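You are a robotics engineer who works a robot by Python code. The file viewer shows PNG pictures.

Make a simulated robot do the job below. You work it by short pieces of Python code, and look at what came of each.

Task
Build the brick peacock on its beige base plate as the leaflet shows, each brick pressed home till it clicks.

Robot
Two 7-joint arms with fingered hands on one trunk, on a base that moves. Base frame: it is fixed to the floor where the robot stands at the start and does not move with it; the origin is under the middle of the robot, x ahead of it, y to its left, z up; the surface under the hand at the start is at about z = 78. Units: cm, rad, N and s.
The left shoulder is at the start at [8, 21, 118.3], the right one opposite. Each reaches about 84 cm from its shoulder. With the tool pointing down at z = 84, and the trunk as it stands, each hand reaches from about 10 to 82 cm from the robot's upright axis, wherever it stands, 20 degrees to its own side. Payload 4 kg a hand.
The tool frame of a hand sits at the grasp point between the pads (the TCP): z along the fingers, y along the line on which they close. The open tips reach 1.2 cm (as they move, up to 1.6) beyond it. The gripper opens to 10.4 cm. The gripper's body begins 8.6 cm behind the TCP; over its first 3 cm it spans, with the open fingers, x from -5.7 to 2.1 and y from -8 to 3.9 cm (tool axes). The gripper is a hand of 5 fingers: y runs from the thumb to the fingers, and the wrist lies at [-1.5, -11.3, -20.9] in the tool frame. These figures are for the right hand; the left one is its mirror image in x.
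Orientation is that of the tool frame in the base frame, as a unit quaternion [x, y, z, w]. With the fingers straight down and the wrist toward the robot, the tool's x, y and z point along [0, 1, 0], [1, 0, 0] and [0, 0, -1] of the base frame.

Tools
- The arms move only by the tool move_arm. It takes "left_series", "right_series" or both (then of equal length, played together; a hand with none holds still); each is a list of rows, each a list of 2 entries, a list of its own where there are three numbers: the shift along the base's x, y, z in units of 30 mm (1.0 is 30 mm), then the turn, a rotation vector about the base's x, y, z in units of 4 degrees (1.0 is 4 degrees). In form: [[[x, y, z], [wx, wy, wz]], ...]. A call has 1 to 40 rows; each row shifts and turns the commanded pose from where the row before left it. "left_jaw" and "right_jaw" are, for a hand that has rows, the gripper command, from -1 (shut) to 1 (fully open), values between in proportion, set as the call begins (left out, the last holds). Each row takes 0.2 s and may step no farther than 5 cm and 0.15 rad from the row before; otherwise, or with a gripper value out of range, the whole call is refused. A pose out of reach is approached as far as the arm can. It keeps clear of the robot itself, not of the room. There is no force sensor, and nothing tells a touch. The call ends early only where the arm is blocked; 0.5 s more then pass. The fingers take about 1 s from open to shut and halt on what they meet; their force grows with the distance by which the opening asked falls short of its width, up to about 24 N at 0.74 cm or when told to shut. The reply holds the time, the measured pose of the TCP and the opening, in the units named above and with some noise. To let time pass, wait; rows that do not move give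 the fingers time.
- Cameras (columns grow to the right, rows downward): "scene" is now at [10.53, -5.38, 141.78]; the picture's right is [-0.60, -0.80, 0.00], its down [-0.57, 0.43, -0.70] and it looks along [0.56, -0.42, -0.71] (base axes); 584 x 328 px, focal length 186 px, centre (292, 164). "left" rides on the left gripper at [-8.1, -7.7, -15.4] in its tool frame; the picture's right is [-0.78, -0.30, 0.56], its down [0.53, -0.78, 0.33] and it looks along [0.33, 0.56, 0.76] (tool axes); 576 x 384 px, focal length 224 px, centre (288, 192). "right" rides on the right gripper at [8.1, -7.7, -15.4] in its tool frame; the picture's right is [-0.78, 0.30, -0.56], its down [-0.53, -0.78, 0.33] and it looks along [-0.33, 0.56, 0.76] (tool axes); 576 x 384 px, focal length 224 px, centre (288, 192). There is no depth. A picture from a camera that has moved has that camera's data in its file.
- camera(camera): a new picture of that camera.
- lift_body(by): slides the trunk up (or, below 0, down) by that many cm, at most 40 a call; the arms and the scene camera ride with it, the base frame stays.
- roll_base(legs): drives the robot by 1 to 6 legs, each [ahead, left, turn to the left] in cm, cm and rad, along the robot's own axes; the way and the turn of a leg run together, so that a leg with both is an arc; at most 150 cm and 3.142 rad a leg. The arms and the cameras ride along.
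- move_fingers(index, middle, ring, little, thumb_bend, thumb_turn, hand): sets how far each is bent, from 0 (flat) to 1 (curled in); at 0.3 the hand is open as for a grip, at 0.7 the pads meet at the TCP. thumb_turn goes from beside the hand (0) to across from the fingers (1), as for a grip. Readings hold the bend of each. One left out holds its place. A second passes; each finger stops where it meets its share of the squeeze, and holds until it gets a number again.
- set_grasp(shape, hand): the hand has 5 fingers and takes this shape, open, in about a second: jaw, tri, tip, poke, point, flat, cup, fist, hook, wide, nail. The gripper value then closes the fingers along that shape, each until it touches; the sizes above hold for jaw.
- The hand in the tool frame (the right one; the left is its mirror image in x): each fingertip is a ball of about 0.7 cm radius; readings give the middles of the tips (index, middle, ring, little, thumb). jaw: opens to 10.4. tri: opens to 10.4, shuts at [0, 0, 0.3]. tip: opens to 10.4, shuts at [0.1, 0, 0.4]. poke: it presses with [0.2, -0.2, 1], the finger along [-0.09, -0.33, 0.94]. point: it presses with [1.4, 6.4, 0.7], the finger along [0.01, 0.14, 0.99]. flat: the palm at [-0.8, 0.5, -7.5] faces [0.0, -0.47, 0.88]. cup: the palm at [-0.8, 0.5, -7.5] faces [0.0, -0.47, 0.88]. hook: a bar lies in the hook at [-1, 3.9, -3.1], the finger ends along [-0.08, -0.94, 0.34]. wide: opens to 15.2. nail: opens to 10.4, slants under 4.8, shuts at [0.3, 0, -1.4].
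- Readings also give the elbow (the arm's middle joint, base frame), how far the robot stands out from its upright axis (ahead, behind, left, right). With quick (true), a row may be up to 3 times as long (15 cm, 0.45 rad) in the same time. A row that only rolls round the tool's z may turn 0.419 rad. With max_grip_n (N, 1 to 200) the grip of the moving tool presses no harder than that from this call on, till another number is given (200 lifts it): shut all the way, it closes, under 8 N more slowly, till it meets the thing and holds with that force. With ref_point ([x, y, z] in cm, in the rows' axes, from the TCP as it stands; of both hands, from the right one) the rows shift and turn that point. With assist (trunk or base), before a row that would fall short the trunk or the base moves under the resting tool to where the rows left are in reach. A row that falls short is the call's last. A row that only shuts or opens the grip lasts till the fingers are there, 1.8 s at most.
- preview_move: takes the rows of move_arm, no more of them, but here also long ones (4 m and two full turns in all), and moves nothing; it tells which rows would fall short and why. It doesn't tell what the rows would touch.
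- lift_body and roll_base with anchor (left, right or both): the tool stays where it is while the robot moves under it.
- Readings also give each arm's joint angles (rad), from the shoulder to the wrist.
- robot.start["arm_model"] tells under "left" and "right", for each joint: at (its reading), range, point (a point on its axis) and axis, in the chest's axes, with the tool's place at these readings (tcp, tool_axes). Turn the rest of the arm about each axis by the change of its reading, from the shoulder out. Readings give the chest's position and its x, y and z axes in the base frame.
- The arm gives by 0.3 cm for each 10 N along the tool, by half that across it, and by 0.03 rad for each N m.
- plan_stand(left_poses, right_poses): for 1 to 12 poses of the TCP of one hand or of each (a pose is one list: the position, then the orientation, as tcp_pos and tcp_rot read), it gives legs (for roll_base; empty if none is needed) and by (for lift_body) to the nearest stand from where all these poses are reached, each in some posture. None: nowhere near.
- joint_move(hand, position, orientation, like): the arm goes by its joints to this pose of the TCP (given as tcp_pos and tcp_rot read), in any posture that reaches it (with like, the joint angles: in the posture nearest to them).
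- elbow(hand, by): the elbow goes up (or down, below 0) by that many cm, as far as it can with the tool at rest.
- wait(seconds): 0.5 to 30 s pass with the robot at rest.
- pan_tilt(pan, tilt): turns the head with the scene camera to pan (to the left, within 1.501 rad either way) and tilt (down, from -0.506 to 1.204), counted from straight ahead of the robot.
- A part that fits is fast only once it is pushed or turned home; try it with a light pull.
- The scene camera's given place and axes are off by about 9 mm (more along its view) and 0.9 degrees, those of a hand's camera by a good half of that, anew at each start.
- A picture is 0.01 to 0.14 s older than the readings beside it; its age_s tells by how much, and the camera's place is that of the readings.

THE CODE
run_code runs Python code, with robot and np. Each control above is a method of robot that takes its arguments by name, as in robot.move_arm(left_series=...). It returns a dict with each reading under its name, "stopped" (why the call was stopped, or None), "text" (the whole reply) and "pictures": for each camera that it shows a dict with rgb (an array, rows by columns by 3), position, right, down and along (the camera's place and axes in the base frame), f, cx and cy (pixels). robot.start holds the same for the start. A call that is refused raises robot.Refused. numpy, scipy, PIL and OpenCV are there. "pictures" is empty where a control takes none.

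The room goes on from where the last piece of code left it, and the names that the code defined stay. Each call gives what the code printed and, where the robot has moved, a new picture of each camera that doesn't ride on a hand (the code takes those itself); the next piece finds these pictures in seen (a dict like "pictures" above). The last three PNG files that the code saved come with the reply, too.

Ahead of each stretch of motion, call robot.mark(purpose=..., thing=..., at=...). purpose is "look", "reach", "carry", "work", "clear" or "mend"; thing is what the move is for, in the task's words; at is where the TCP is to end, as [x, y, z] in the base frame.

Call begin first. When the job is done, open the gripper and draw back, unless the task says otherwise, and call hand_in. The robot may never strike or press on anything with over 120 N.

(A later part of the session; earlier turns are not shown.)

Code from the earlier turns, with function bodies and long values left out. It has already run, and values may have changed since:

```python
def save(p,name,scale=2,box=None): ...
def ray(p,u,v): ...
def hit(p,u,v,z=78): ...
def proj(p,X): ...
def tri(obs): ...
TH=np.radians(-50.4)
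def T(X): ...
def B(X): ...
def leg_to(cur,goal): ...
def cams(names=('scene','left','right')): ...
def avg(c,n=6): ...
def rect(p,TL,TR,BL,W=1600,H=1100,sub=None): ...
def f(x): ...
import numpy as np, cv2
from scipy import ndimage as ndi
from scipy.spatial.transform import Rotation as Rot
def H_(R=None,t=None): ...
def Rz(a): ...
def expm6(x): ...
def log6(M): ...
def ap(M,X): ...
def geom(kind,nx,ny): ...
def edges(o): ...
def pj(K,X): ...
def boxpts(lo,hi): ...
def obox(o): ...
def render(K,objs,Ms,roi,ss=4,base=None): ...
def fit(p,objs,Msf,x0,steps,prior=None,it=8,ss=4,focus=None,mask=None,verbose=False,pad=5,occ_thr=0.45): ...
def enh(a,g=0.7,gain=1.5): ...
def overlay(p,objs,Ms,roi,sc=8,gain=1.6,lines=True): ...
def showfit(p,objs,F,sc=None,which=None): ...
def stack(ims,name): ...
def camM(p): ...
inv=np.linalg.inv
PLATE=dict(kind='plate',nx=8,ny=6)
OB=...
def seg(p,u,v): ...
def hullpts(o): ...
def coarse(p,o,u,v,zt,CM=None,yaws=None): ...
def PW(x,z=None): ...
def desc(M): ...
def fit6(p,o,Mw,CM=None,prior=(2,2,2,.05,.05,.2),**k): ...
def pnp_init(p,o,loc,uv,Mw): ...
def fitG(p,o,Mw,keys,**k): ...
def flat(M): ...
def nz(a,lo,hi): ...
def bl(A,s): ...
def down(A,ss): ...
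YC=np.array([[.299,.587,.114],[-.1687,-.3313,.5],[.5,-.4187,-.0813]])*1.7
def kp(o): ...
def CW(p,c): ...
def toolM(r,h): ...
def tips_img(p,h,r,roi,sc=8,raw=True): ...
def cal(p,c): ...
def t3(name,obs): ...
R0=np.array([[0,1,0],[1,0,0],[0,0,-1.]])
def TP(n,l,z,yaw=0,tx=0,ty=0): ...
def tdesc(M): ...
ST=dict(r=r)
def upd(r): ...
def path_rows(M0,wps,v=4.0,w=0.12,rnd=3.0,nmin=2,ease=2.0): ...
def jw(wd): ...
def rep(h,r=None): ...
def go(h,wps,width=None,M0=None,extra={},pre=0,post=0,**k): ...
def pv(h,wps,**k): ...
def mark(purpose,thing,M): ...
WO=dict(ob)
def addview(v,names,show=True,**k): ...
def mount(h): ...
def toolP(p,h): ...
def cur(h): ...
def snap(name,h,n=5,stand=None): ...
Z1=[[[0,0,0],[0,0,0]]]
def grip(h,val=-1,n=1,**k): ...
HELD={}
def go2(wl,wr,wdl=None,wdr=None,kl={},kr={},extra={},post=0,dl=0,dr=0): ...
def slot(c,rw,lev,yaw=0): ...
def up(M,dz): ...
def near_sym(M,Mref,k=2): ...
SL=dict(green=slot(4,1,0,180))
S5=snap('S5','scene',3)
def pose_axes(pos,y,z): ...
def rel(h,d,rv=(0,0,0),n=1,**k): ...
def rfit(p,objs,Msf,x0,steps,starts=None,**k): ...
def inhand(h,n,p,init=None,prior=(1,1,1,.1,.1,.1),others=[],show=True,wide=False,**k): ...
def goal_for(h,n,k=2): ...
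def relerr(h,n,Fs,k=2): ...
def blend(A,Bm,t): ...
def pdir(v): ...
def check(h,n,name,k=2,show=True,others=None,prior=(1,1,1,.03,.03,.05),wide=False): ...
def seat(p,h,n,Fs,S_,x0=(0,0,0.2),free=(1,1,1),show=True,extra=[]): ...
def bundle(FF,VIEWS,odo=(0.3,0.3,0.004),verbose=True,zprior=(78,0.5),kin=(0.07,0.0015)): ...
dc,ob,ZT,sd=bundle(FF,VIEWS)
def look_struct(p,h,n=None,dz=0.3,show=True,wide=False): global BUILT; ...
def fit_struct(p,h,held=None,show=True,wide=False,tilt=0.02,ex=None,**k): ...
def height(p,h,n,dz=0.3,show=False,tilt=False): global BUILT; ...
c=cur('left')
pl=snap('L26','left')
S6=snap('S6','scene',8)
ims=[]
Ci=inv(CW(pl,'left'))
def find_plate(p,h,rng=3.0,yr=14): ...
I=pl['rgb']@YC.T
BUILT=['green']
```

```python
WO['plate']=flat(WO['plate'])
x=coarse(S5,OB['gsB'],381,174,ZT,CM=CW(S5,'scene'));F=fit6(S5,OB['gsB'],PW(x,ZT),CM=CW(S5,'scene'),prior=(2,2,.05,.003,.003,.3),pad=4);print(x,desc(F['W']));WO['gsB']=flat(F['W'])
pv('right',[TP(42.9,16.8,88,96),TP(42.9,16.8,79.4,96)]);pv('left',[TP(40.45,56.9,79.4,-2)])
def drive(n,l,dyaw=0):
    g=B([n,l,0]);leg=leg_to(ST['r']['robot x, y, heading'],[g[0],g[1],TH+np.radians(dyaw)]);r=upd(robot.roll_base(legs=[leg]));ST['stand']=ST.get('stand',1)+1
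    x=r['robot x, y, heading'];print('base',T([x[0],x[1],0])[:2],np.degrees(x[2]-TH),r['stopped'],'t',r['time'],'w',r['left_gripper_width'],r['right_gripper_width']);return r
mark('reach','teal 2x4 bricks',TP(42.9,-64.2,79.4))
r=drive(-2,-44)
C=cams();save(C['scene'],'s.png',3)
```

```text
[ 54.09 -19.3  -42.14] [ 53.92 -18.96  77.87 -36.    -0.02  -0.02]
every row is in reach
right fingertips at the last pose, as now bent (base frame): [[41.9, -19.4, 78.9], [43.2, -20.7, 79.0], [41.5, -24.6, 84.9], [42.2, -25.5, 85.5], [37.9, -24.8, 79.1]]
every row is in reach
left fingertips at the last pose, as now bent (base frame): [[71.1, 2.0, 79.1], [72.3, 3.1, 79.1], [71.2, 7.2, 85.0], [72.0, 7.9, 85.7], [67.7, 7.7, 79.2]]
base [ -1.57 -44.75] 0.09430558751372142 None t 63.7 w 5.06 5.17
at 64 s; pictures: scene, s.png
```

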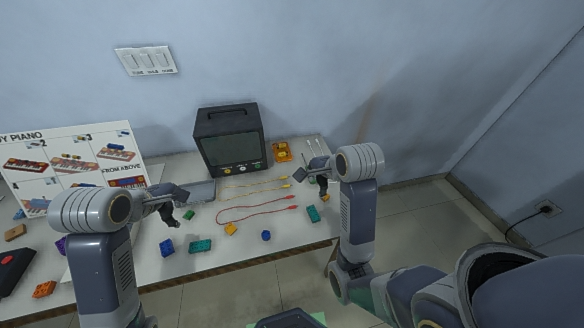

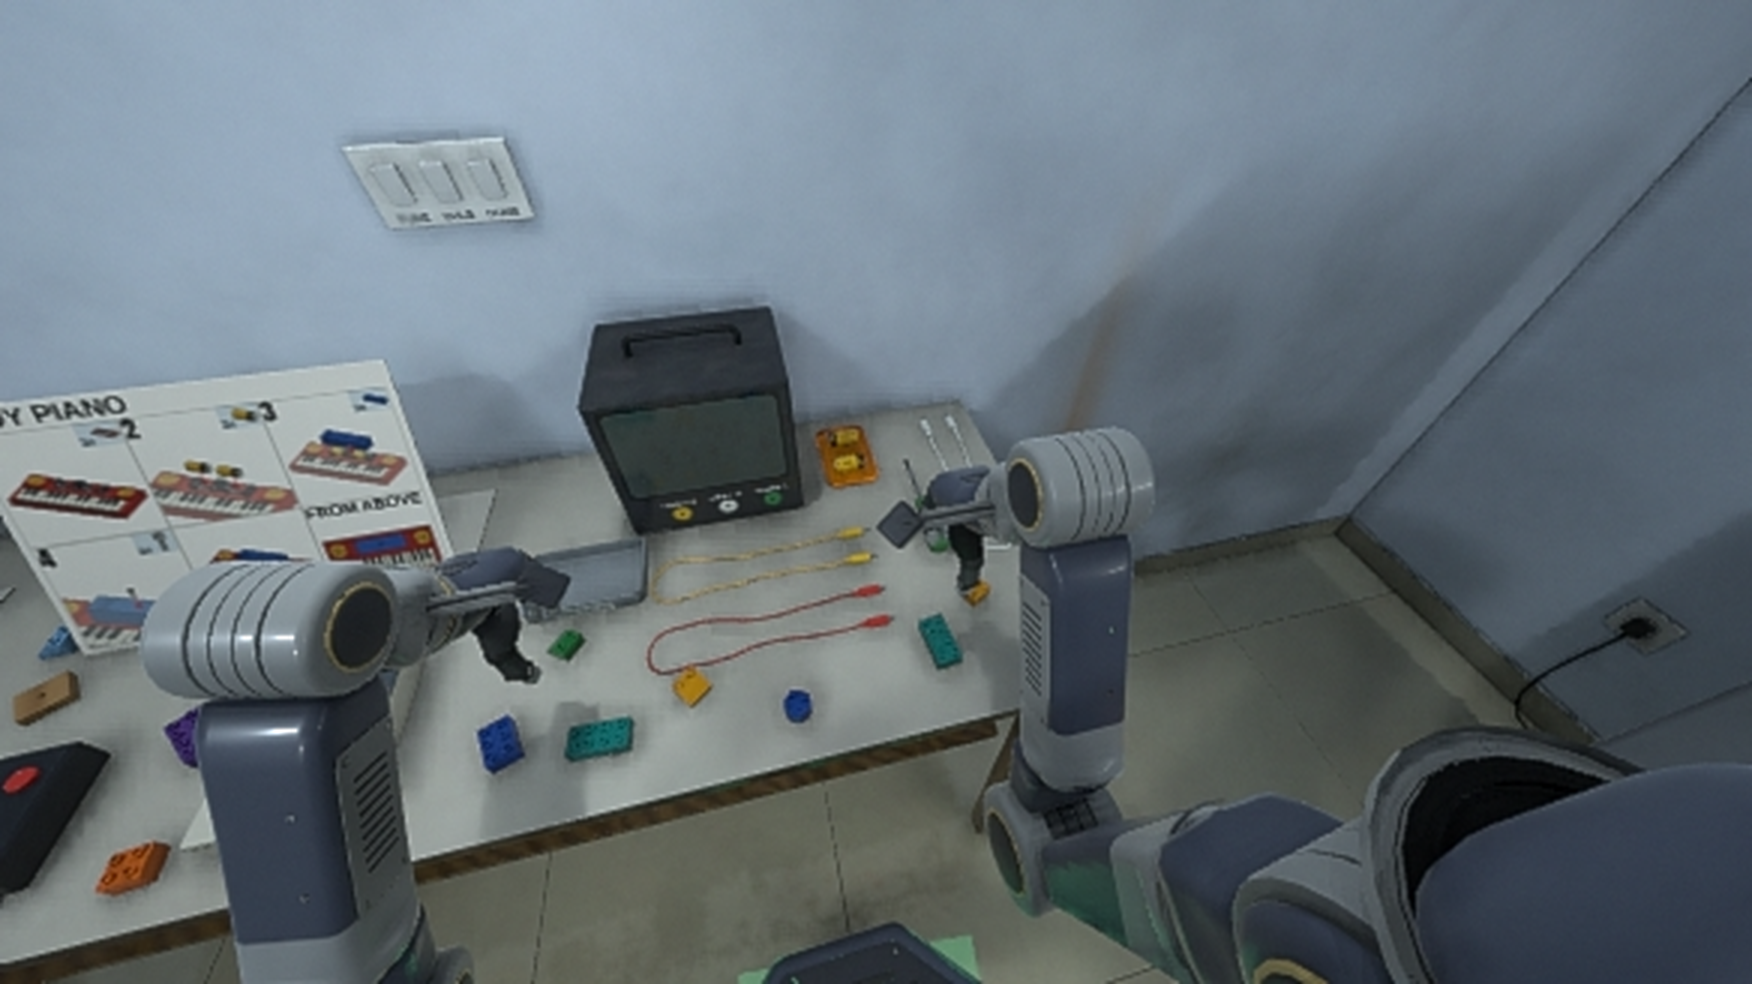

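```python
def locate(p,h,n,coarse_=True,yaws=None,zs=0.15,setw=True):
    CM=CW(p,h);K=(p['f'],p['cx'],p['cy']);W=WO[n]
    if coarse_:
        u,v=pj(K,ap(inv(CM)@W,[[0,0,1.3]]))[0]
        x=coarse(p,OB[n],u,v,ZT,CM=CM,yaws=yaws if yaws is not None else [desc(W)[3]]);W=PW(x,ZT)
    M0=inv(CM)@W
    F=rfit(p,[OB[n]],lambda x:[M0@expm6([x[0],x[1],x[2],0,0,x[3]])],np.zeros(4),[.03,.03,.04,.015],prior=[2,2,zs,.3])
    F['W']=CM@F['Ms'][0];print(n,h,desc(F['W'])[:4],F['rms'])
    if setw: WO[n]=F['W']
    F['im']=showfit(p,[OB[n]],F,6);return F
pl=snap('L27','left');pr=snap('R27','right')
ims=[locate(pl,'left',n)['im'] for n in('tealA','gsB','yA')]+[locate(pr,'right',n)['im'] for n in('tealB',)]+[locate(pr,'right','round',yaws=range(0,90,15))['im']]
stack(ims,'f.png')
save(dict(rgb=enh(pl['rgb'])),'l.png',2);save(dict(rgb=enh(pr['rgb'])),'r.png',2)
```

```text
tealA left [ 40.62 -23.77  77.54  87.48] [8.65 0.91 2.9 ]
gsB left [ 53.74 -18.51  77.91 -34.93] [12.03  1.01  3.72]
yA left [  44.37  -33.63   77.7  -139.2 ] [7.66 2.63 1.28]
tealB right [ 43.04 -63.81  77.62   5.84] [7.93 0.64 1.96]
round right [ 39.02 -45.23  77.54  65.22] [10.18  1.87  1.48]
at 64 s; pictures: f.png, l.png, r.png
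```

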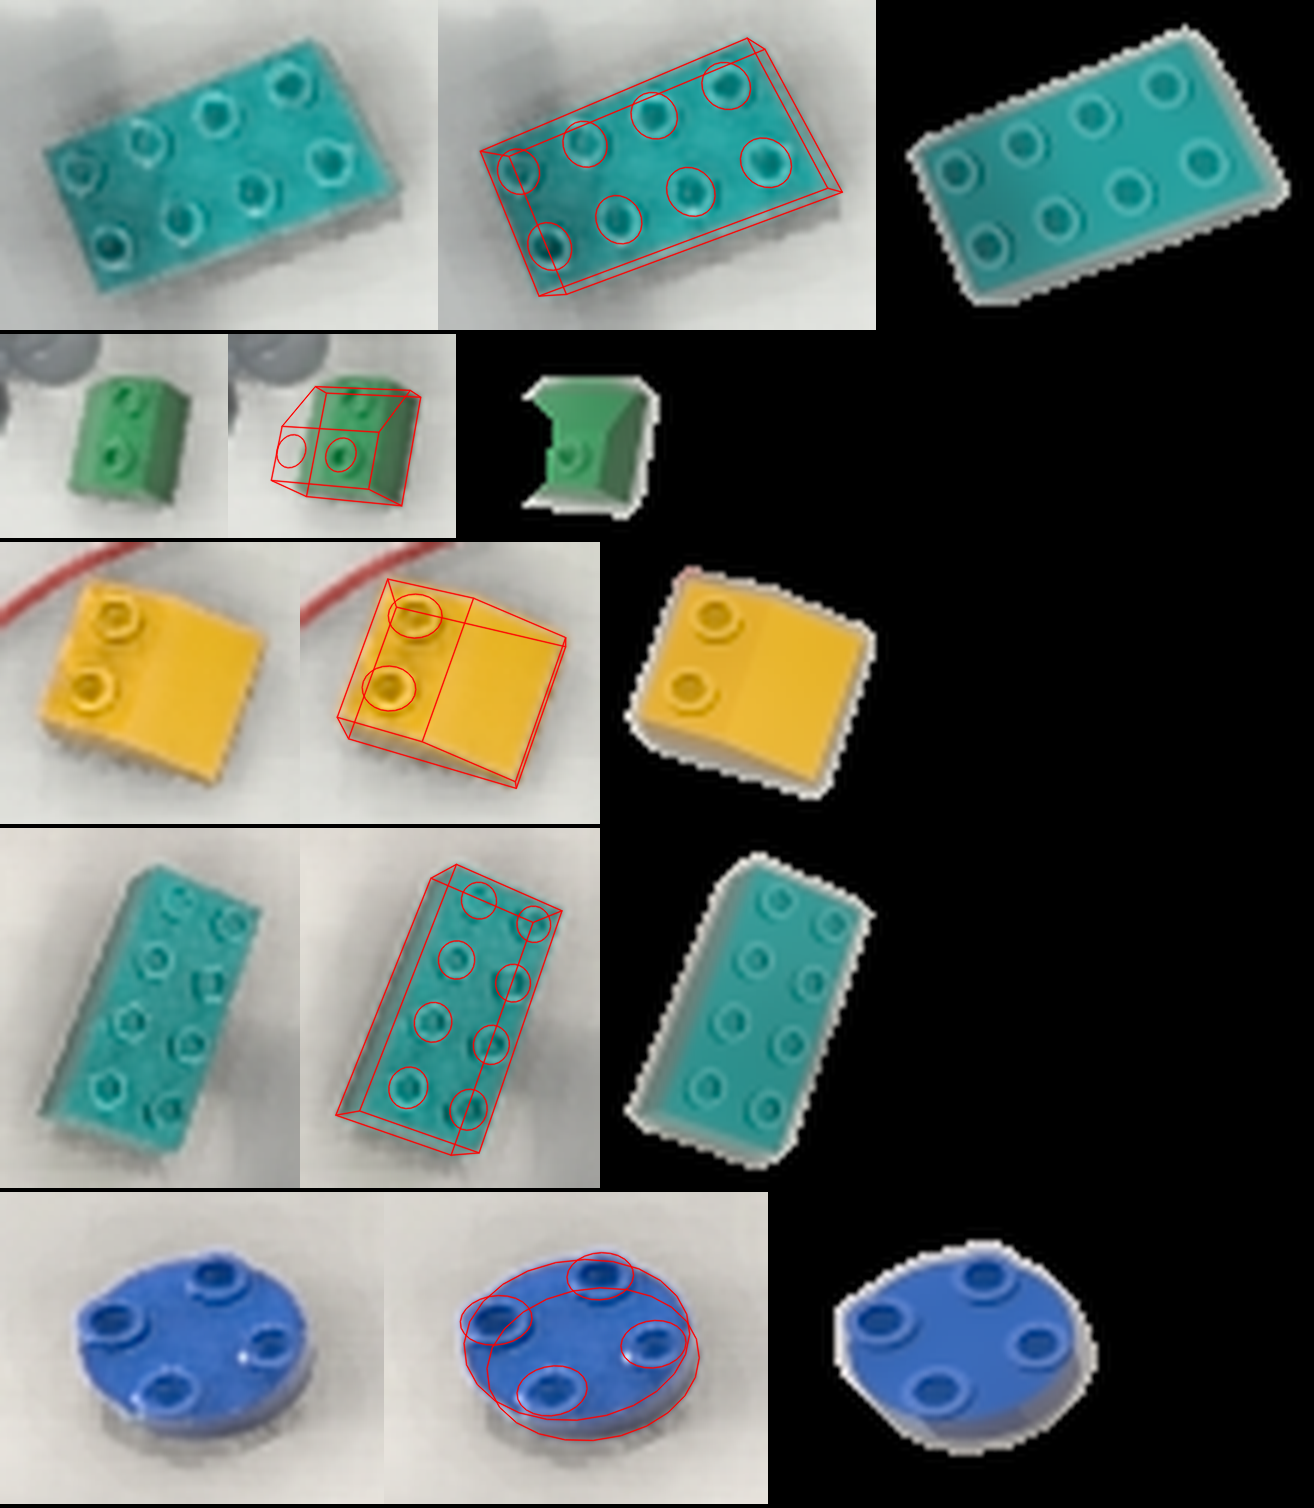

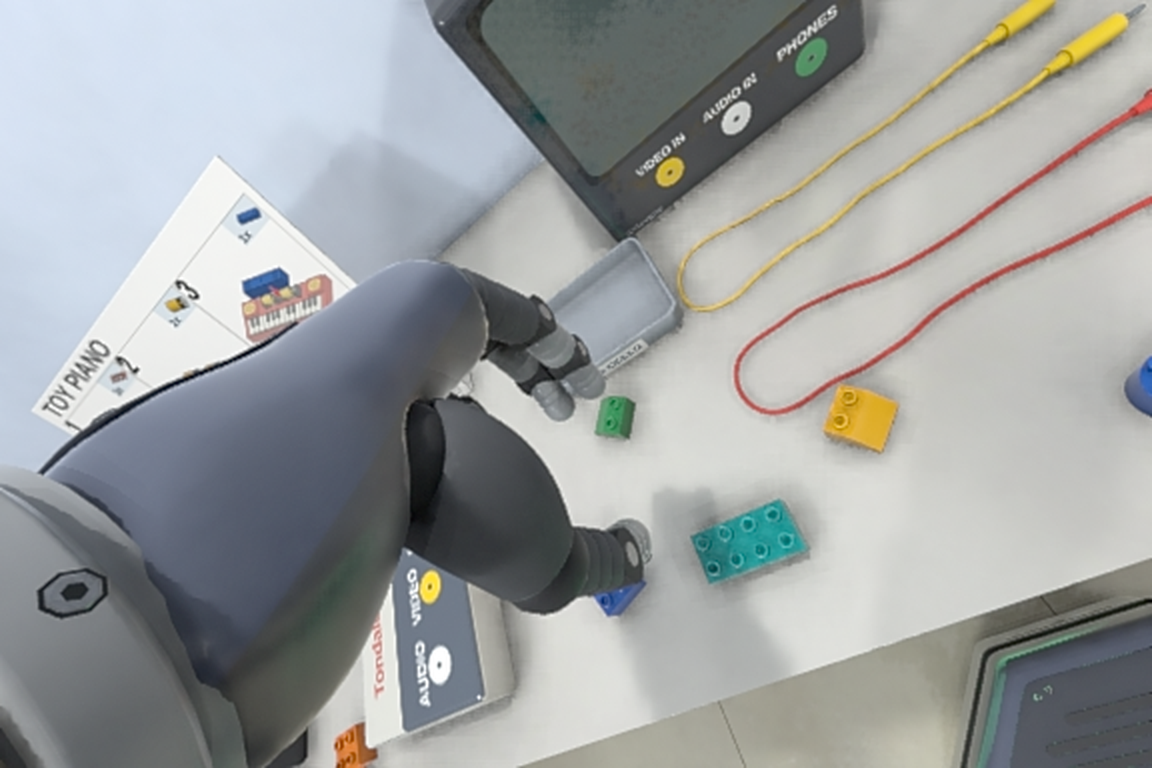

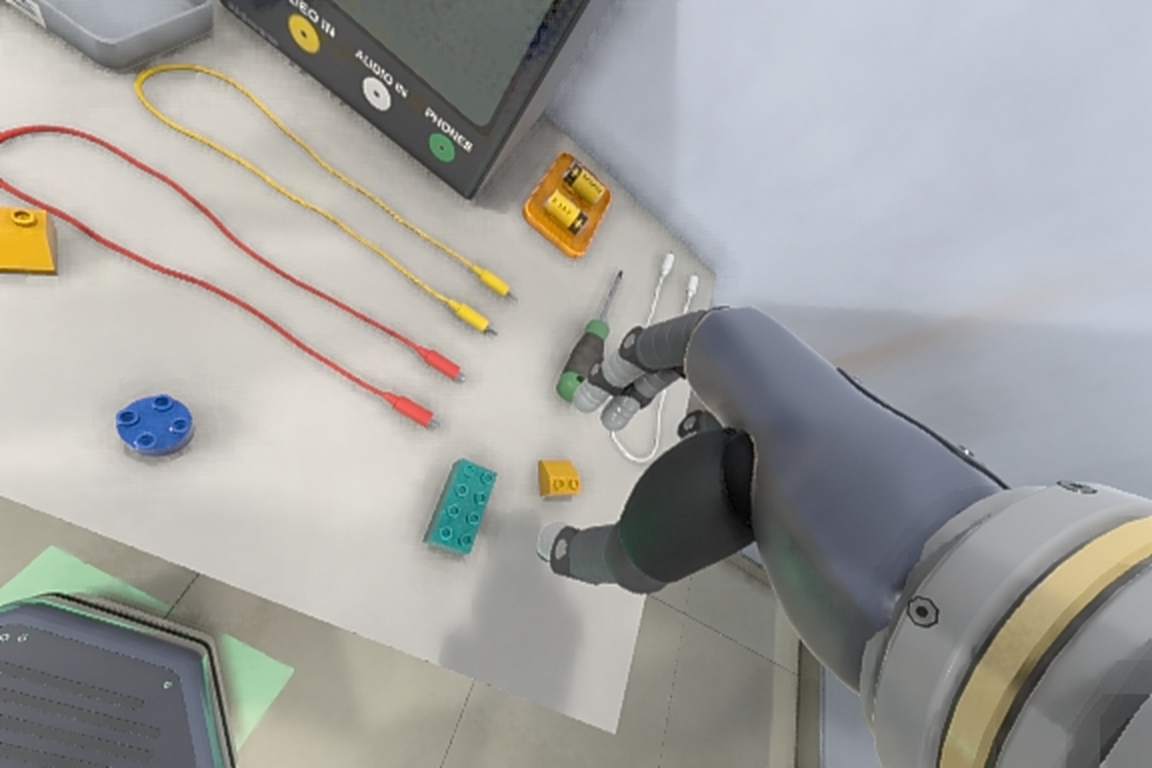

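```python
ims=[locate(pl,'left','gsB',yaws=range(-180,180,30))['im'],locate(pr,'right','yB',yaws=range(-180,180,30))['im']];stack(ims,'f.png')
def grasp_pose(n,yaw,dx=0,gz=1.52,zt=None):
    """tool straight down at about this yaw (snapped to the brick's axes); dx: TCP offset along the tool's x"""
    d=desc(WO[n]);y=d[3]+90*np.round((yaw-d[3])/90)
    return TP(d[0],d[1],(ZT if zt is None else zt)+gz,y)@H_(None,[dx,0,0])
GL=grasp_pose('tealA',-2,dx=-0.4);GR=grasp_pose('tealB',96,dx=0.4);print(tdesc(GL),tdesc(GR))
mark('reach','teal 2x4 bricks',GR)
r=go2([up(GL,4)],[up(GR,8),up(GR,4)],kr=dict(w=0.14))
pl=snap('L28','left');pr=snap('R28','right')
stack([locate(pl,'left','tealA',False)['im'],locate(pr,'right','tealB',False)['im']],'h.png')
```

```text
gsB left [ 53.9  -18.38  77.54  54.87] [6.67 0.52 1.34]
yB right [ 49.26 -70.83  77.57  27.86] [6.89 2.58 1.07]
[ 40.61 -24.17  79.4   -2.52   0.     0.  ] [ 42.64 -63.85  79.4   95.84   0.     0.  ]
left t 67.6 stop None tcp [ 40.61 -24.42  83.51  -2.26  -0.     0.36] w 5.06 tips [[-0.8, 3.35, 0.42], [0.94, 3.14, 0.39], [-0.1, -3.24, 0.33]] q [0.607, -0.017, -0.552, 2.087, 0.051, -1.429, -0.096]
right t 67.6 stop None tcp [ 42.64 -64.36  83.3   95.84   0.21  -0.09] w 5.17 tips [[0.94, 3.32, 0.48], [-0.97, 3.27, 0.41], [0.05, -3.36, 0.23]] q [0.684, 0.583, -0.641, 1.454, 1.04, -1.901, -1.433]
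tealA left [ 40.75 -23.83  77.86  87.51] [7.77 1.16 3.7 ]
tealB right [ 43.17 -63.84  77.87   5.95] [8.71 0.8  2.59]
at 68 s; pictures: scene, f.png, h.png
```

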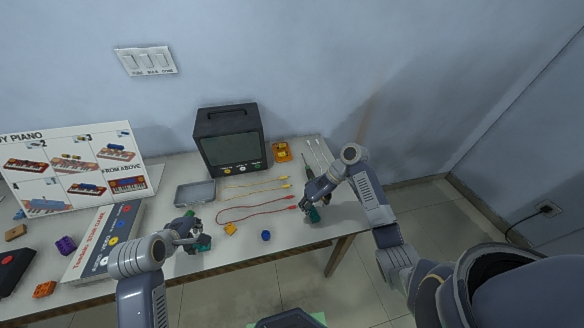

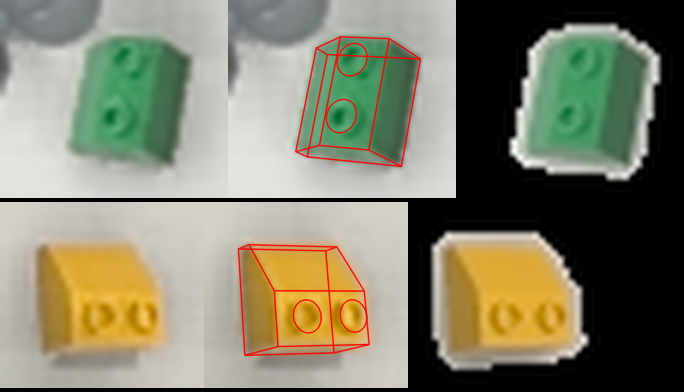

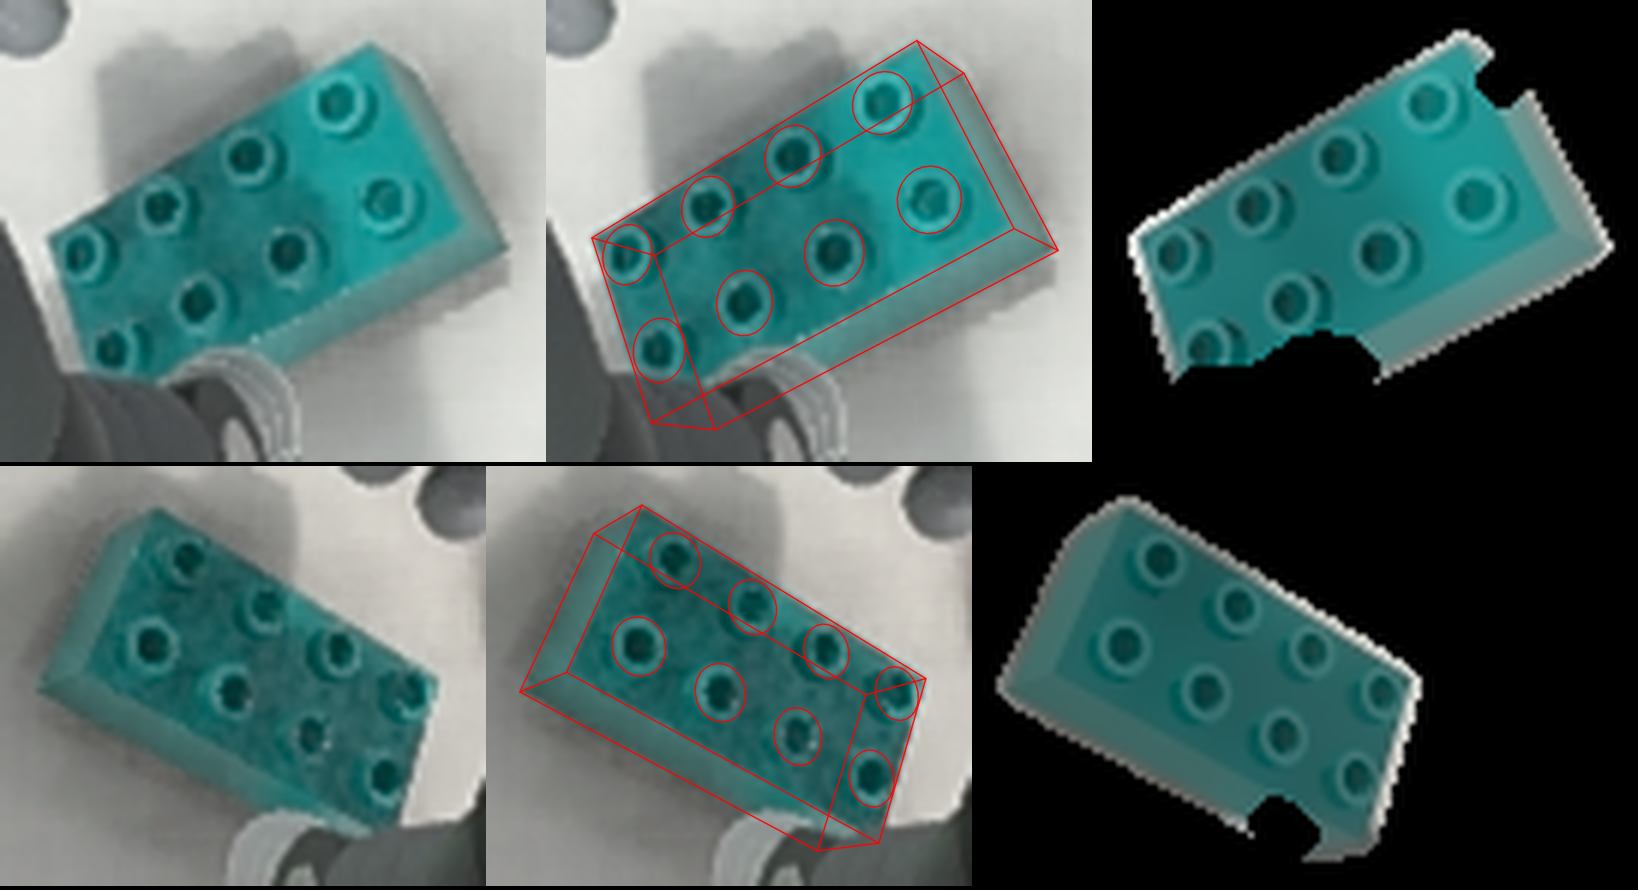

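```python
def grasp_pose(n,yaw,dx=0,gz=1.52,zt=None):
    d=desc(WO[n]);y=d[3]+90*np.round((yaw-d[3])/90)
    return TP(d[0],d[1],(0.5*(ZT+d[2]) if zt is None else zt)+gz,y)@H_(None,[dx,0.05,0])
GL=grasp_pose('tealA',-2,dx=-0.4);GR=grasp_pose('tealB',96,dx=0.4)
r=go2([up(GL,2.3),GL],[up(GR,2.3),GR],kl=dict(v=1.6,rnd=.6),kr=dict(v=1.6,rnd=.6))
pl=snap('L29','left');pr=snap('R29','right')
for h,p,n in(('left',pl,'tealA'),('right',pr,'tealB')):
    F=locate(p,h,n,False);HELD[h]=inv(toolP(p,h))@F['W'];print(HELD[h][:3,3])
```

```text
left t 69.0 stop None tcp [ 40.57 -24.1   79.19  -2.62  -0.18  -0.18] w 5.06 tips [[-0.8, 3.35, 0.42], [0.94, 3.14, 0.39], [-0.1, -3.24, 0.33]] q [0.621, -0.113, -0.513, 1.995, 0.058, -1.253, -0.178]
right t 69.0 stop None tcp [ 42.66 -63.7   79.49  96.35   0.11  -0.04] w 5.17 tips [[0.94, 3.32, 0.48], [-0.97, 3.27, 0.41], [0.05, -3.36, 0.23]] q [0.682, 0.529, -0.665, 1.386, 0.991, -1.824, -1.518]
tealA left [ 40.61 -23.93  77.7   87.86] [8.19 1.13 3.63]
[ 0.31 -0.02  1.53]
tealB right [ 43.13 -63.7   77.92   5.81] [6.28 0.77 2.35]
[-0.45 -0.12  1.66]
at 69 s; pictures: scene
```

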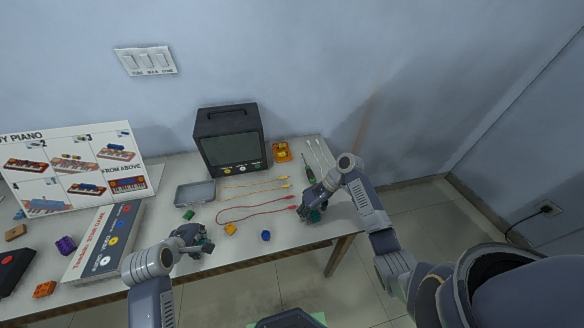

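```python
r=upd(robot.move_arm(left_series=Z1*6,right_series=[[[0,0,-0.14/3],[0,0,0]]]+Z1*5,left_jaw=-1,right_jaw=-1,max_grip_n=7));rep('left');rep('right')
pl=snap('L30','left');pr=snap('R30','right')
F=inhand('left','tealA',pl,wide=True,show=False,prior=(1,1,1,.03,.03,.1));F=inhand('right','tealB',pr,wide=True,show=False,prior=(1,1,1,.03,.03,.1))
r=go2([up(cur('left'),3)],[up(cur('right'),3)],kl=dict(v=1.5),kr=dict(v=1.5))
pl=snap('L31','left');pr=snap('R31','right')
F1=inhand('left','tealA',pl,show=False);F2=inhand('right','tealB',pr,show=False)
stack([showfit(pl,[OB['tealA']],F1),showfit(pr,[OB['tealB']],F2)],'h.png')
```

```text
left t 70.6 stop None tcp [ 40.58 -24.11  79.22  -2.62  -0.18  -0.18] w 2.62 tips [[-0.89, 1.79, 0.4], [0.99, 1.81, 0.4], [-0.06, -2.38, 0.24]] q [0.62, -0.113, -0.513, 1.995, 0.058, -1.255, -0.178]
right t 70.6 stop None tcp [ 42.69 -63.78  79.32  96.35   0.11  -0.04] w 2.63 tips [[0.82, 1.83, 0.4], [-0.99, 1.85, 0.4], [-0.04, -2.46, 0.3]] q [0.682, 0.527, -0.667, 1.384, 0.988, -1.82, -1.522]
in hand [ 0.26 -0.3   1.42] ypr [91.92 -0.15  0.68] world [ 40.33 -23.98  77.82  89.47  -0.02   0.44] [8.62 1.19 3.76]
in hand [-0.5  -0.15  1.38] ypr [-88.8   -0.15  -0.36] world [ 43.25 -63.81  77.93   7.52  -0.23  -0.42] [6.66 0.72 2.15]
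left t 71.9 stop None tcp [ 40.72 -24.2   82.24  -2.77  -0.36   0.  ] w 2.53 tips [[-0.85, 1.8, 0.37], [0.77, 1.71, 0.39], [-0.05, -2.47, 0.26]] q [0.607, -0.052, -0.525, 2.061, 0.063, -1.368, -0.134]
right t 71.9 stop None tcp [ 42.63 -63.7   82.23  96.35   0.11  -0.04] w 2.52 tips [[0.82, 1.83, 0.4], [-0.99, 1.85, 0.4], [-0.04, -2.46, 0.3]] q [0.672, 0.564, -0.644, 1.438, 1.023, -1.88, -1.456]
in hand [ 0.27 -0.27  1.53] ypr [92.11  0.32 -0.15] world [ 40.43 -23.81  80.67  89.53   0.48  -0.46] [9.08 1.29 4.07]
in hand [-0.51 -0.11  1.47] ypr [-89.2   -0.56   0.81] world [ 43.25 -63.62  80.81   7.15  -0.52   0.82] [7.35 0.76 2.24]
at 72 s; pictures: scene, h.png
```

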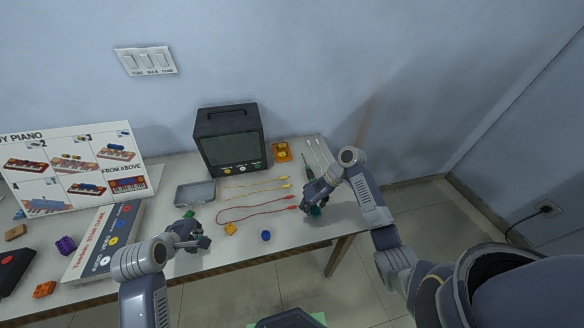

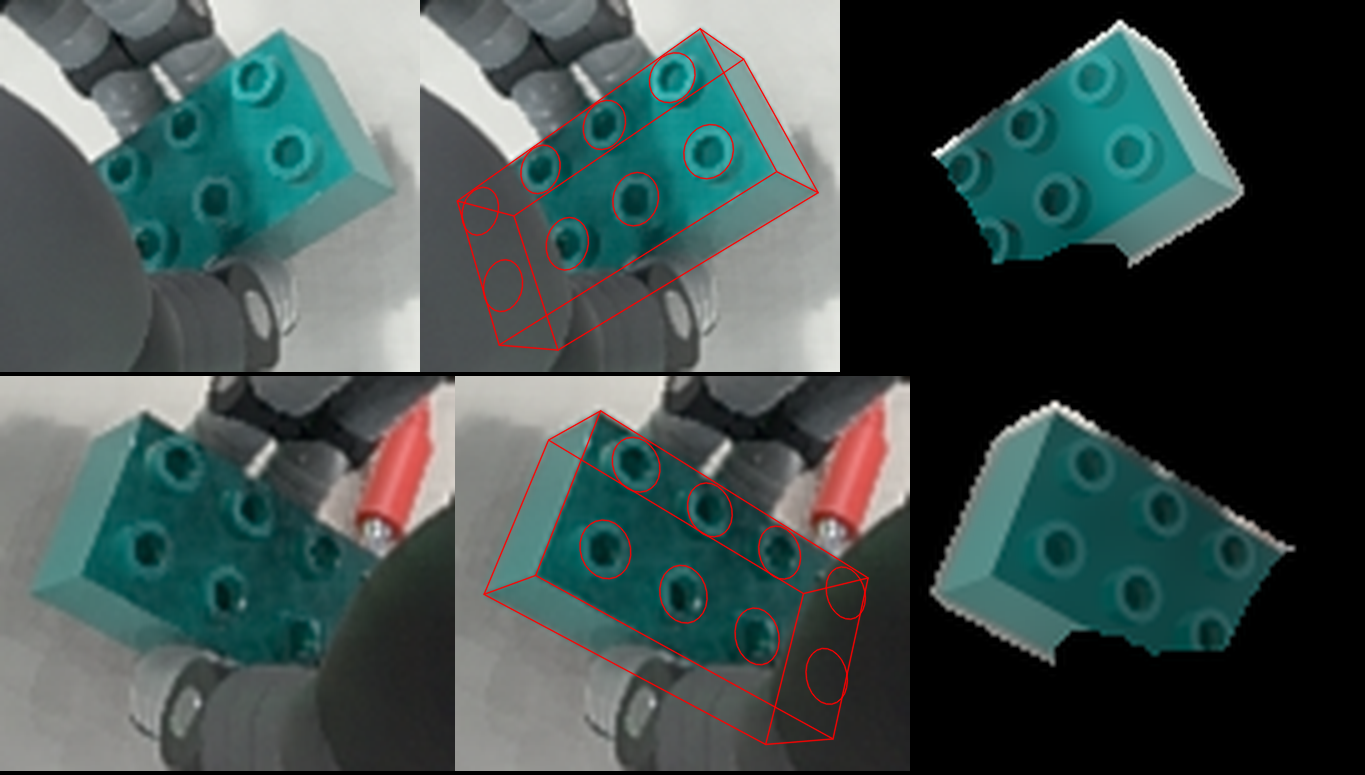

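```python
SL.update(tealA=slot(2,1,1),tealB=slot(6,1,1),purple=slot(4,1,2),gsB=slot(1,1,2,180),gsA=slot(7,1,2,0),yB=slot(3,1,3,180),yA=slot(5,1,3,0),
          orange=slot(4,4,0),blue=slot(4,4.5,1,90),round=slot(4,5,2),lblue=slot(4,5,3,-90))
ST['yawpref']=15
def bl_(): x=ST['r']['robot x, y, heading'];return T([x[0],x[1],0])[:2]
goal=goal_for('left','tealA');gd=tdesc(goal);print(gd,tdesc(goal_for('right','tealB')))
mark('carry','teal 2x4 bricks',goal)
b=bl_()
r=go2([up(cur('left'),5),TP(gd[0],b[1]+gd[1]-50,94,gd[3])],[up(cur('right'),5),TP(46,b[1]-24,94,15)],kr=dict(w=0.14))
pl=snap('L32','left');pr=snap('R32','right')
F1=inhand('left','tealA',pl,show=False);F2=inhand('right','tealB',pr,show=False)
r=drive(b[0],50)
pl=snap('L33','left');pr=snap('R33','right')
F1=inhand('left','tealA',pl,show=False);F2=inhand('right','tealB',pr,show=False)
find_plate(pl,'left',1.5,3);Fs=fit_struct(pl,'left',held='tealA');WO['plate']=Fs['W']
```

```text
[48.97 57.39 81.93 13.28  0.16  0.32] [50.34 51.94 81.87 14.6   0.82  0.54]
left t 75.5 stop None tcp [ 48.78 -37.63  94.13  13.02   0.26  -0.  ] w 2.53 tips [[-0.92, 1.83, 0.38], [0.96, 1.71, 0.39], [-0.05, -2.47, 0.26]] q [0.04, 0.686, -0.648, 1.784, -0.058, -1.887, 0.775]
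right t 75.5 stop None tcp [ 45.94 -68.81  94.02  14.66   0.    -0.26] w 2.58 tips [[0.82, 1.83, 0.4], [-0.79, 1.82, 0.42], [0.0, -2.45, 0.3]] q [0.836, 0.576, -0.709, 1.981, 0.565, -1.719, -0.051]
in hand [ 0.28 -0.24  1.54] ypr [91.97  0.43 -0.61] world [ 48.63 -37.36  92.58 104.95   0.52  -0.49] [10.57  1.67  4.88]
in hand [-0.54 -0.08  1.47] ypr [-87.93   0.09   0.1 ] world [ 45.89 -69.32  92.58 -73.36  -0.17  -0.01] [9.75 1.99 4.54]
base [-1.95 41.03] 0.037009808000639056 stopped in leg 1: the robot was blocked (the scanner: something stands in the base's way); the commanded pose is now the measured one t 84.5 w 2.64 2.47
in hand [ 0.26 -0.31  1.43] ypr [92.4   0.31  0.75] world [ 48.47  48.46  92.63 105.09   0.35   0.87] [7.58 0.92 2.69]
in hand [-0.53 -0.09  1.48] ypr [-88.81  -1.11  -0.38] world [ 45.63  16.5   92.57 -74.65  -1.09  -0.2 ] [8.33 1.43 2.99]
coarse plate [ 34.32  46.55  53.82 -74.61]
plate [ 46.56  53.76  77.96 -74.75   0.21   0.13] [12.76  1.07  0.73]
at 84 s; pictures: scene, f.png
```

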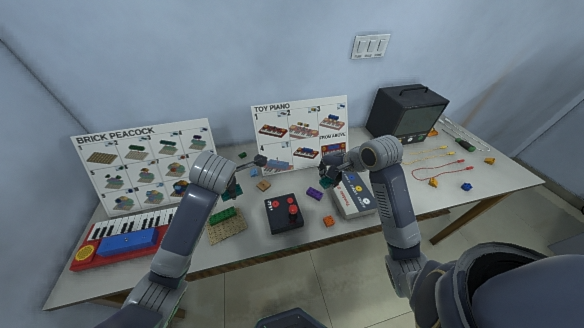

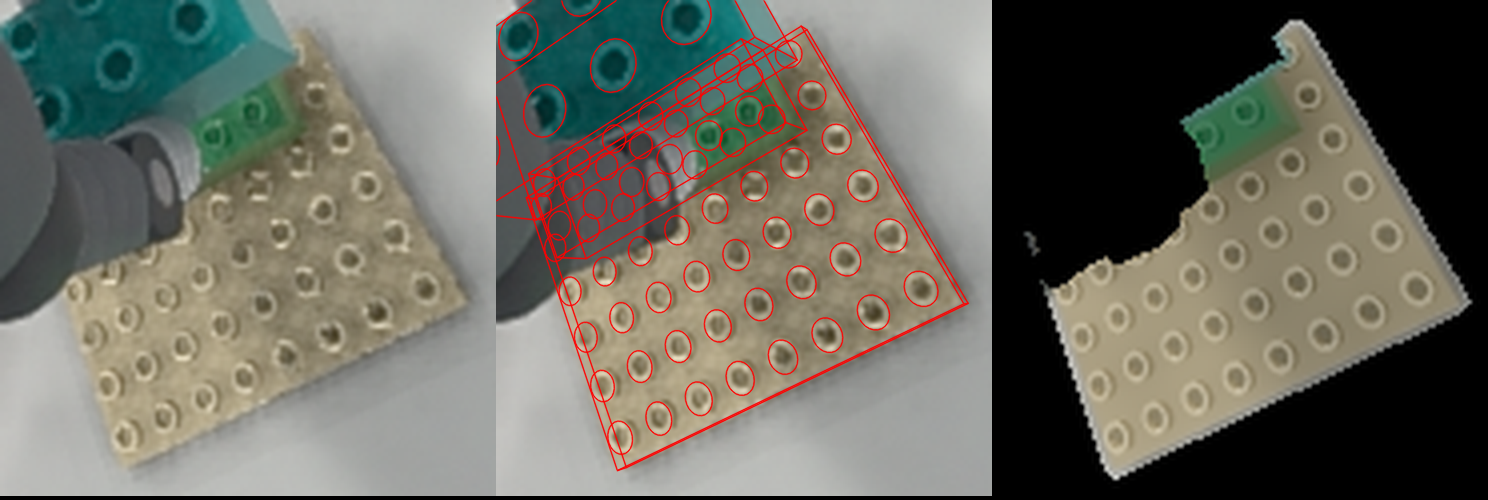

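```python
def sync():
    for b in BUILT: WO[b]=WO['plate']@SL[b]
def measure(h,n,name,k=2,show=True,refit=True,prior=(.3,.3,.3,.01,.01,.02)):
    p=snap(name,h);Fs=fit_struct(p,h,held=n,show=False);WO['plate']=Fs['W'];sync();H0=HELD[h].copy()
    e0,S_=relerr(h,n,Fs,k)
    if refit:
        F=inhand(h,n,p,others=['plate']+BUILT,prior=prior,show=False);e,S_=relerr(h,n,Fs,k);H1=HELD[h].copy();HELD[h]=H0
    else: H1=H0
    if show:
        objs=[PLATE]+[OB[b] for b in BUILT]+[OB[n]]
        ims=[showfit(p,objs,Fs,which=[0])]+([showfit(p,[OB[n]],F,which=[0])] if refit else []);stack(ims,'f.png')
    return dict(p=p,Fs=Fs,S=S_,H0=H0,H1=H1)
def seat_goal(h,m,t=0.5):
    HELD[h]=blend(m['H0'],m['H1'],t);return m['Fs']['W']@m['S']@inv(HELD[h])
WO['plate']=flat(WO['plate'])
F1=inhand('left','tealA',pl,show=False);HELD['left']=blend(HELD['left'],H_(R0.T@Rot.from_euler('ZYX',[92,0.35,-0.3],degrees=True).as_matrix(),[0.27,-0.26,1.53]),0.6)
goal=goal_for('left','tealA');print(tdesc(goal))
r=go('left',[up(goal,5),up(goal,1.4)])
m=measure('left','tealA','L34')
```

```text
in hand [ 0.26 -0.31  1.43] ypr [92.4   0.35  0.76] world [ 48.47  48.46  92.63 105.08   0.38   0.87] [7.59 0.92 2.69]
[49.14 57.48 81.97 13.09 -0.11  0.35]
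left t 86.1 stop None tcp [49.2  57.59 83.52 13.12  0.    0.26] w 2.64 tips [[-0.92, 1.83, 0.38], [0.96, 1.71, 0.39], [-0.08, -2.4, 0.25]] q [0.344, 0.328, -0.646, 1.773, -0.134, -1.482, 0.532]
plate [ 46.51  53.81  77.81 -74.65  -0.19  -0.2 ] [10.91  1.15  0.89]
brick off its slot (plate axes: right, back, up; deg): [ 0.04 -0.03  1.55 -0.07  0.18  0.02]
in hand [ 0.27 -0.29  1.45] ypr [92.63  0.07  0.35] world [ 48.73  57.71  81.9  105.83  -0.28   0.5 ] [7.42 0.95 3.13]
brick off its slot (plate axes: right, back, up; deg): [ 0.04 -0.03  1.59 -0.3   0.47  0.49]
at 86 s; pictures: scene
```

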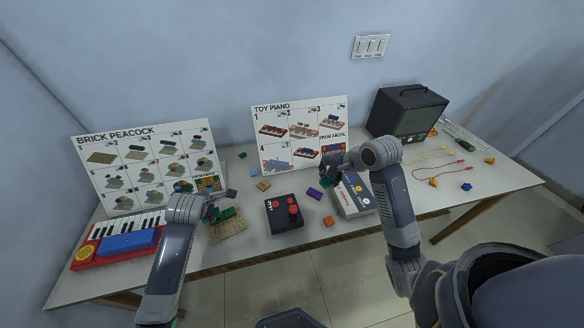

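```python
def lower(h,m,dz=0.1,t=0.5):
    g=seat_goal(h,m,t);M0=toolP(m['p'],h);hh=M0[2,3]-g[2,3]
    return go(h,[up(g,min(0.8,hh*0.6)),up(g,dz)],M0=M0,v=0.6,rnd=0.2,ease=1.0)
def gap(h,n,name,dz=0.3,tilt=True,show=True):
    p=snap(name,h);d=height(p,h,n,dz=dz,show=show,tilt=tilt);print('chest tilt',ST['r']['chest axes'][0][2],'tool',tdesc(toolP(p,h)));return d
mark('work','teal 2x4 bricks',goal)
r=lower('left',m)
SL['tealA']=m['S']
gap('left','tealA','L35')
```

```text
left t 87.1 stop None tcp [49.15 57.52 82.12 13.12 -0.46  0.16] w 2.66 tips [[-0.92, 1.83, 0.38], [0.96, 1.71, 0.39], [-0.08, -2.4, 0.25]] q [0.353, 0.293, -0.646, 1.754, -0.152, -1.422, 0.529]
plate [ 46.56  53.7   77.82 -74.77  -0.33  -0.25] [10.83  1.15  0.81]
seat tealA [-0.   -0.    0.39] [0. 0. 0.] [7.72 0.97 3.02]
  dz, tilt [ 0.39 -0.4   0.39]
chest tilt -0.0018 tool [49.16 57.5  82.08 13.1  -0.36 -0.01]
at 87 s; pictures: scene, h.png
```

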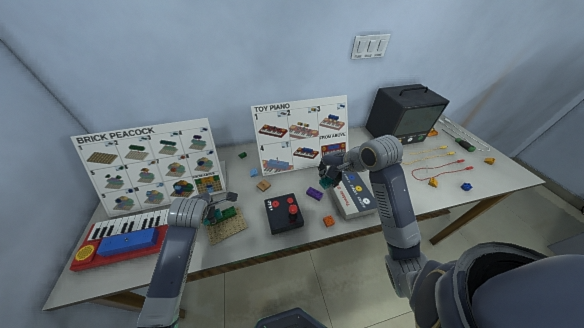

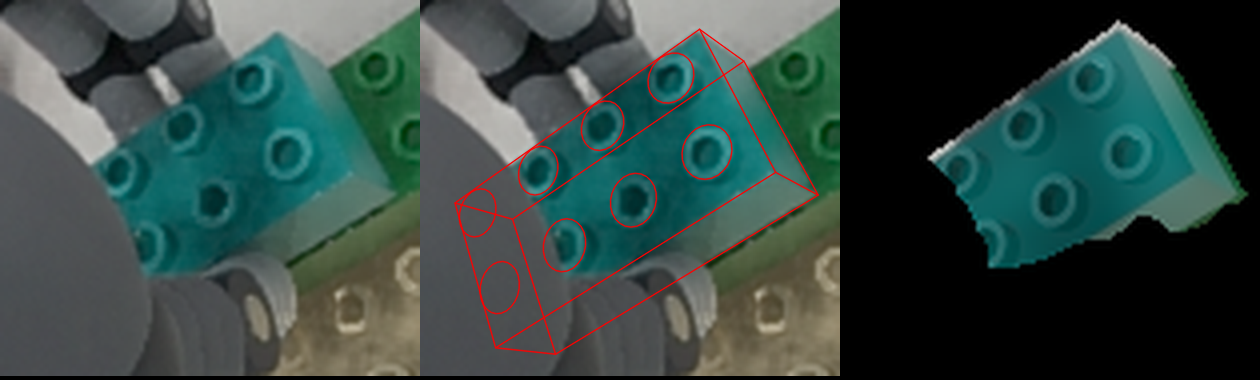

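```python
def press(h,d,n=4,gn=20):
    r=upd(robot.move_arm(**{h+'_series':Z1+[[[0,0,-d/3/n],[0,0,0]]]*n+Z1,h+'_jaw':-1},max_grip_n=gn));rep(h);return r
r=press('left',1.5)
gap('left','tealA','L36',dz=0.15)
rep('right')
```

```text
left t 88.3 stop None tcp [49.16 57.55 81.69 13.22 -1.08 -0.15] w 2.48 tips [[-0.91, 1.65, 0.41], [0.88, 1.52, 0.29], [-0.11, -2.46, 0.25]] q [0.356, 0.279, -0.644, 1.74, -0.162, -1.386, 0.531]
plate [ 46.57  53.81  77.89 -74.79  -0.31  -0.12] [10.82  1.14  0.81]
seat tealA [-0.   -0.    0.01] [0. 0. 0.] [7.22 0.99 3.11]
  dz, tilt [ 0.03 -0.21 -0.23]
chest tilt 0.0004 tool [49.2  57.64 81.6  13.21 -1.06 -0.16]
right t 88.3 stop None tcp [45.52 17.03 93.99 14.25 -0.15  0.05] w 2.44 tips [[1.0, 1.75, 0.37], [-0.89, 1.83, 0.42], [0.04, -2.48, 0.28]] q [0.836, 0.574, -0.707, 1.972, 0.569, -1.71, -0.052]
at 88 s; pictures: scene, h.png
```

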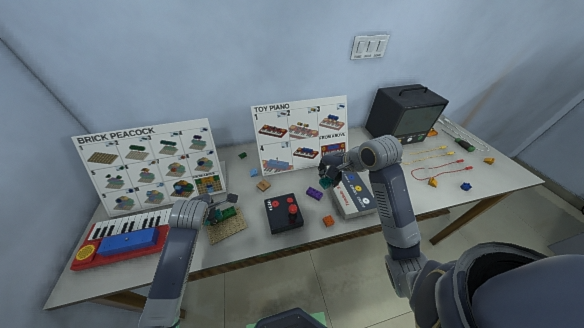

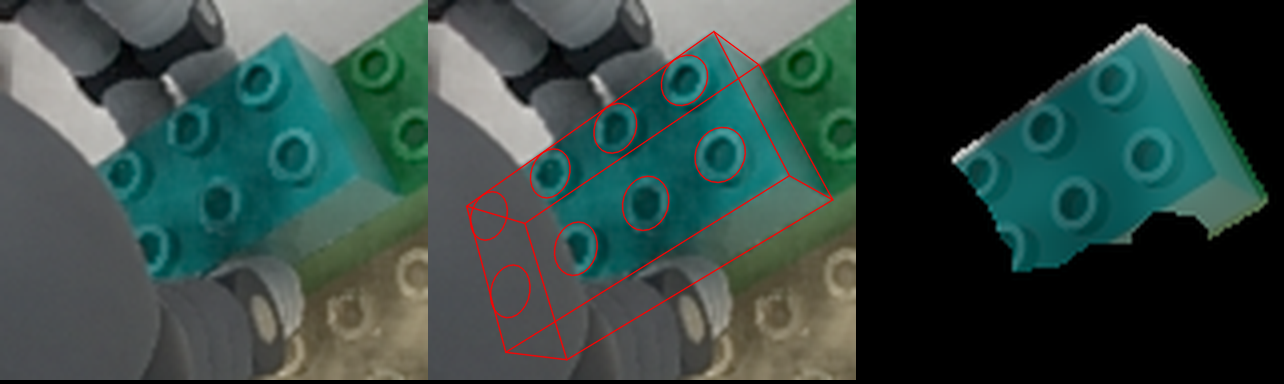

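```python
r=rel('left',[0,0,1.4+0.3],n=4,max_grip_n=10)
gap('left','tealA','L37',dz=0.05)
```

```text
left t 89.6 stop None tcp [49.04 57.49 82.   13.22 -0.31  0.1 ] w 2.42 tips [[-0.79, 1.67, 0.44], [0.97, 1.57, 0.37], [0.02, -2.52, 0.37]] q [0.347, 0.29, -0.641, 1.756, -0.155, -1.424, 0.529]
plate [ 46.45  53.88  78.05 -74.6    0.45  -0.11] [10.47  1.1   0.78]
seat tealA [-0.   -0.    0.02] [0. 0. 0.] [7.24 0.97 3.03]
  dz, tilt [ 0.04 -0.21 -0.2 ]
chest tilt -0.0021 tool [49.1  57.63 81.99 13.09 -0.29  0.28]
at 90 s; pictures: scene, h.png
```

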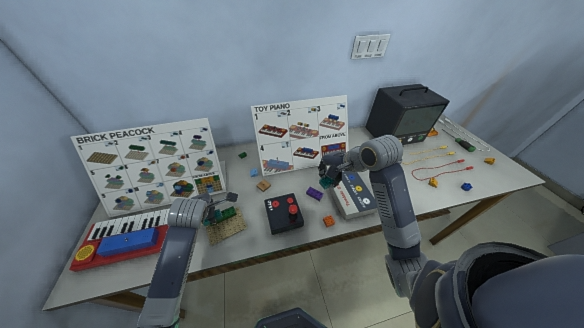

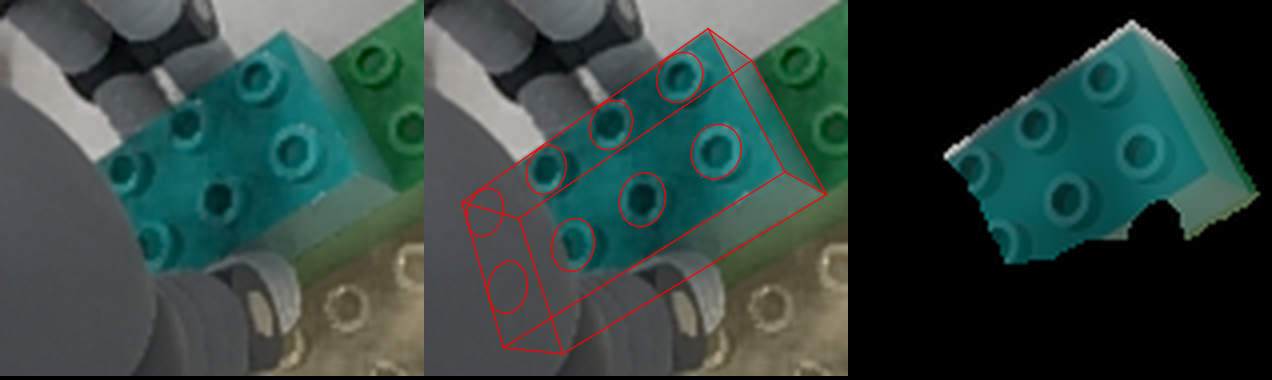

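```python
BUILT.append('tealA')
mark('clear','teal 2x4 bricks',TP(44,79,96))
r=upd(robot.move_arm(left_series=[[[0,0,-0.1],[0,0,0]]]+Z1*3,left_jaw=jw(4.8)));rep('left')
WO['plate']=flat(WO['plate']);WO['plate'][2,3]=ZT
pr=snap('R38','right');F2=inhand('right','tealB',pr,show=False);HELD['right']=blend(HELD['right'],H_(R0.T@Rot.from_euler('ZYX',[-88.7,-0.4,0.3],degrees=True).as_matrix(),[-0.53,-0.1,1.47]),0.5)
goal=goal_for('right','tealB');print(tdesc(goal));gd=tdesc(goal)
mark('carry','teal 2x4 bricks',goal)
r=go2([up(cur('left'),6),TP(44,79,96,0)],[TP(gd[0],gd[1]-8,93.5,gd[3]),up(goal,6),up(goal,1.6)],dr=4)
m=measure('right','tealB','R39')
```

```text
left t 90.9 stop None tcp [49.09 57.6  81.78 13.22 -0.26  0.  ] w 4.84 tips [[-0.81, 3.08, 0.47], [0.8, 3.27, 0.38], [-0.02, -3.31, 0.23]] q [0.349, 0.284, -0.641, 1.751, -0.157, -1.415, 0.529]
in hand [-0.48 -0.13  1.46] ypr [-88.88  -0.63   0.16] world [ 45.57  16.56  92.61 -74.72  -0.62   0.33] [8.43 1.48 3.27]
[50.38 52.16 81.87 14.19  0.24  0.51]
left t 95.2 stop None tcp [44.09 79.11 96.13 -0.34 -0.21 -0.44] w 4.88 tips [[-0.81, 3.08, 0.47], [0.8, 3.27, 0.38], [-0.02, -3.31, 0.23]] q [0.86, 0.613, -0.312, 1.883, 0.527, -1.833, -0.248]
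right t 95.2 stop None tcp [50.37 52.26 83.37 14.15  0.1   0.56] w 2.49 tips [[0.87, 1.81, 0.39], [-0.89, 1.83, 0.42], [0.04, -2.48, 0.28]] q [-0.168, 0.777, -0.901, 1.297, 0.141, -1.337, 0.812]
plate [ 46.29  53.88  77.91 -75.07  -0.13  -0.48] [11.3   1.17  1.27]
brick off its slot (plate axes: right, back, up; deg): [-0.33  0.11  1.53  0.6   0.16  0.6 ]
in hand [-0.41 -0.2   1.53] ypr [-92.29  10.05  -0.43] world [ 50.15  52.04  81.88 -78.    10.59  -0.59] [10.06  1.2   3.86]
brick off its slot (plate axes: right, back, up; deg): [-0.43  0.02  1.47  0.16 10.75 -2.82]
at 95 s; pictures: scene, f.png
```

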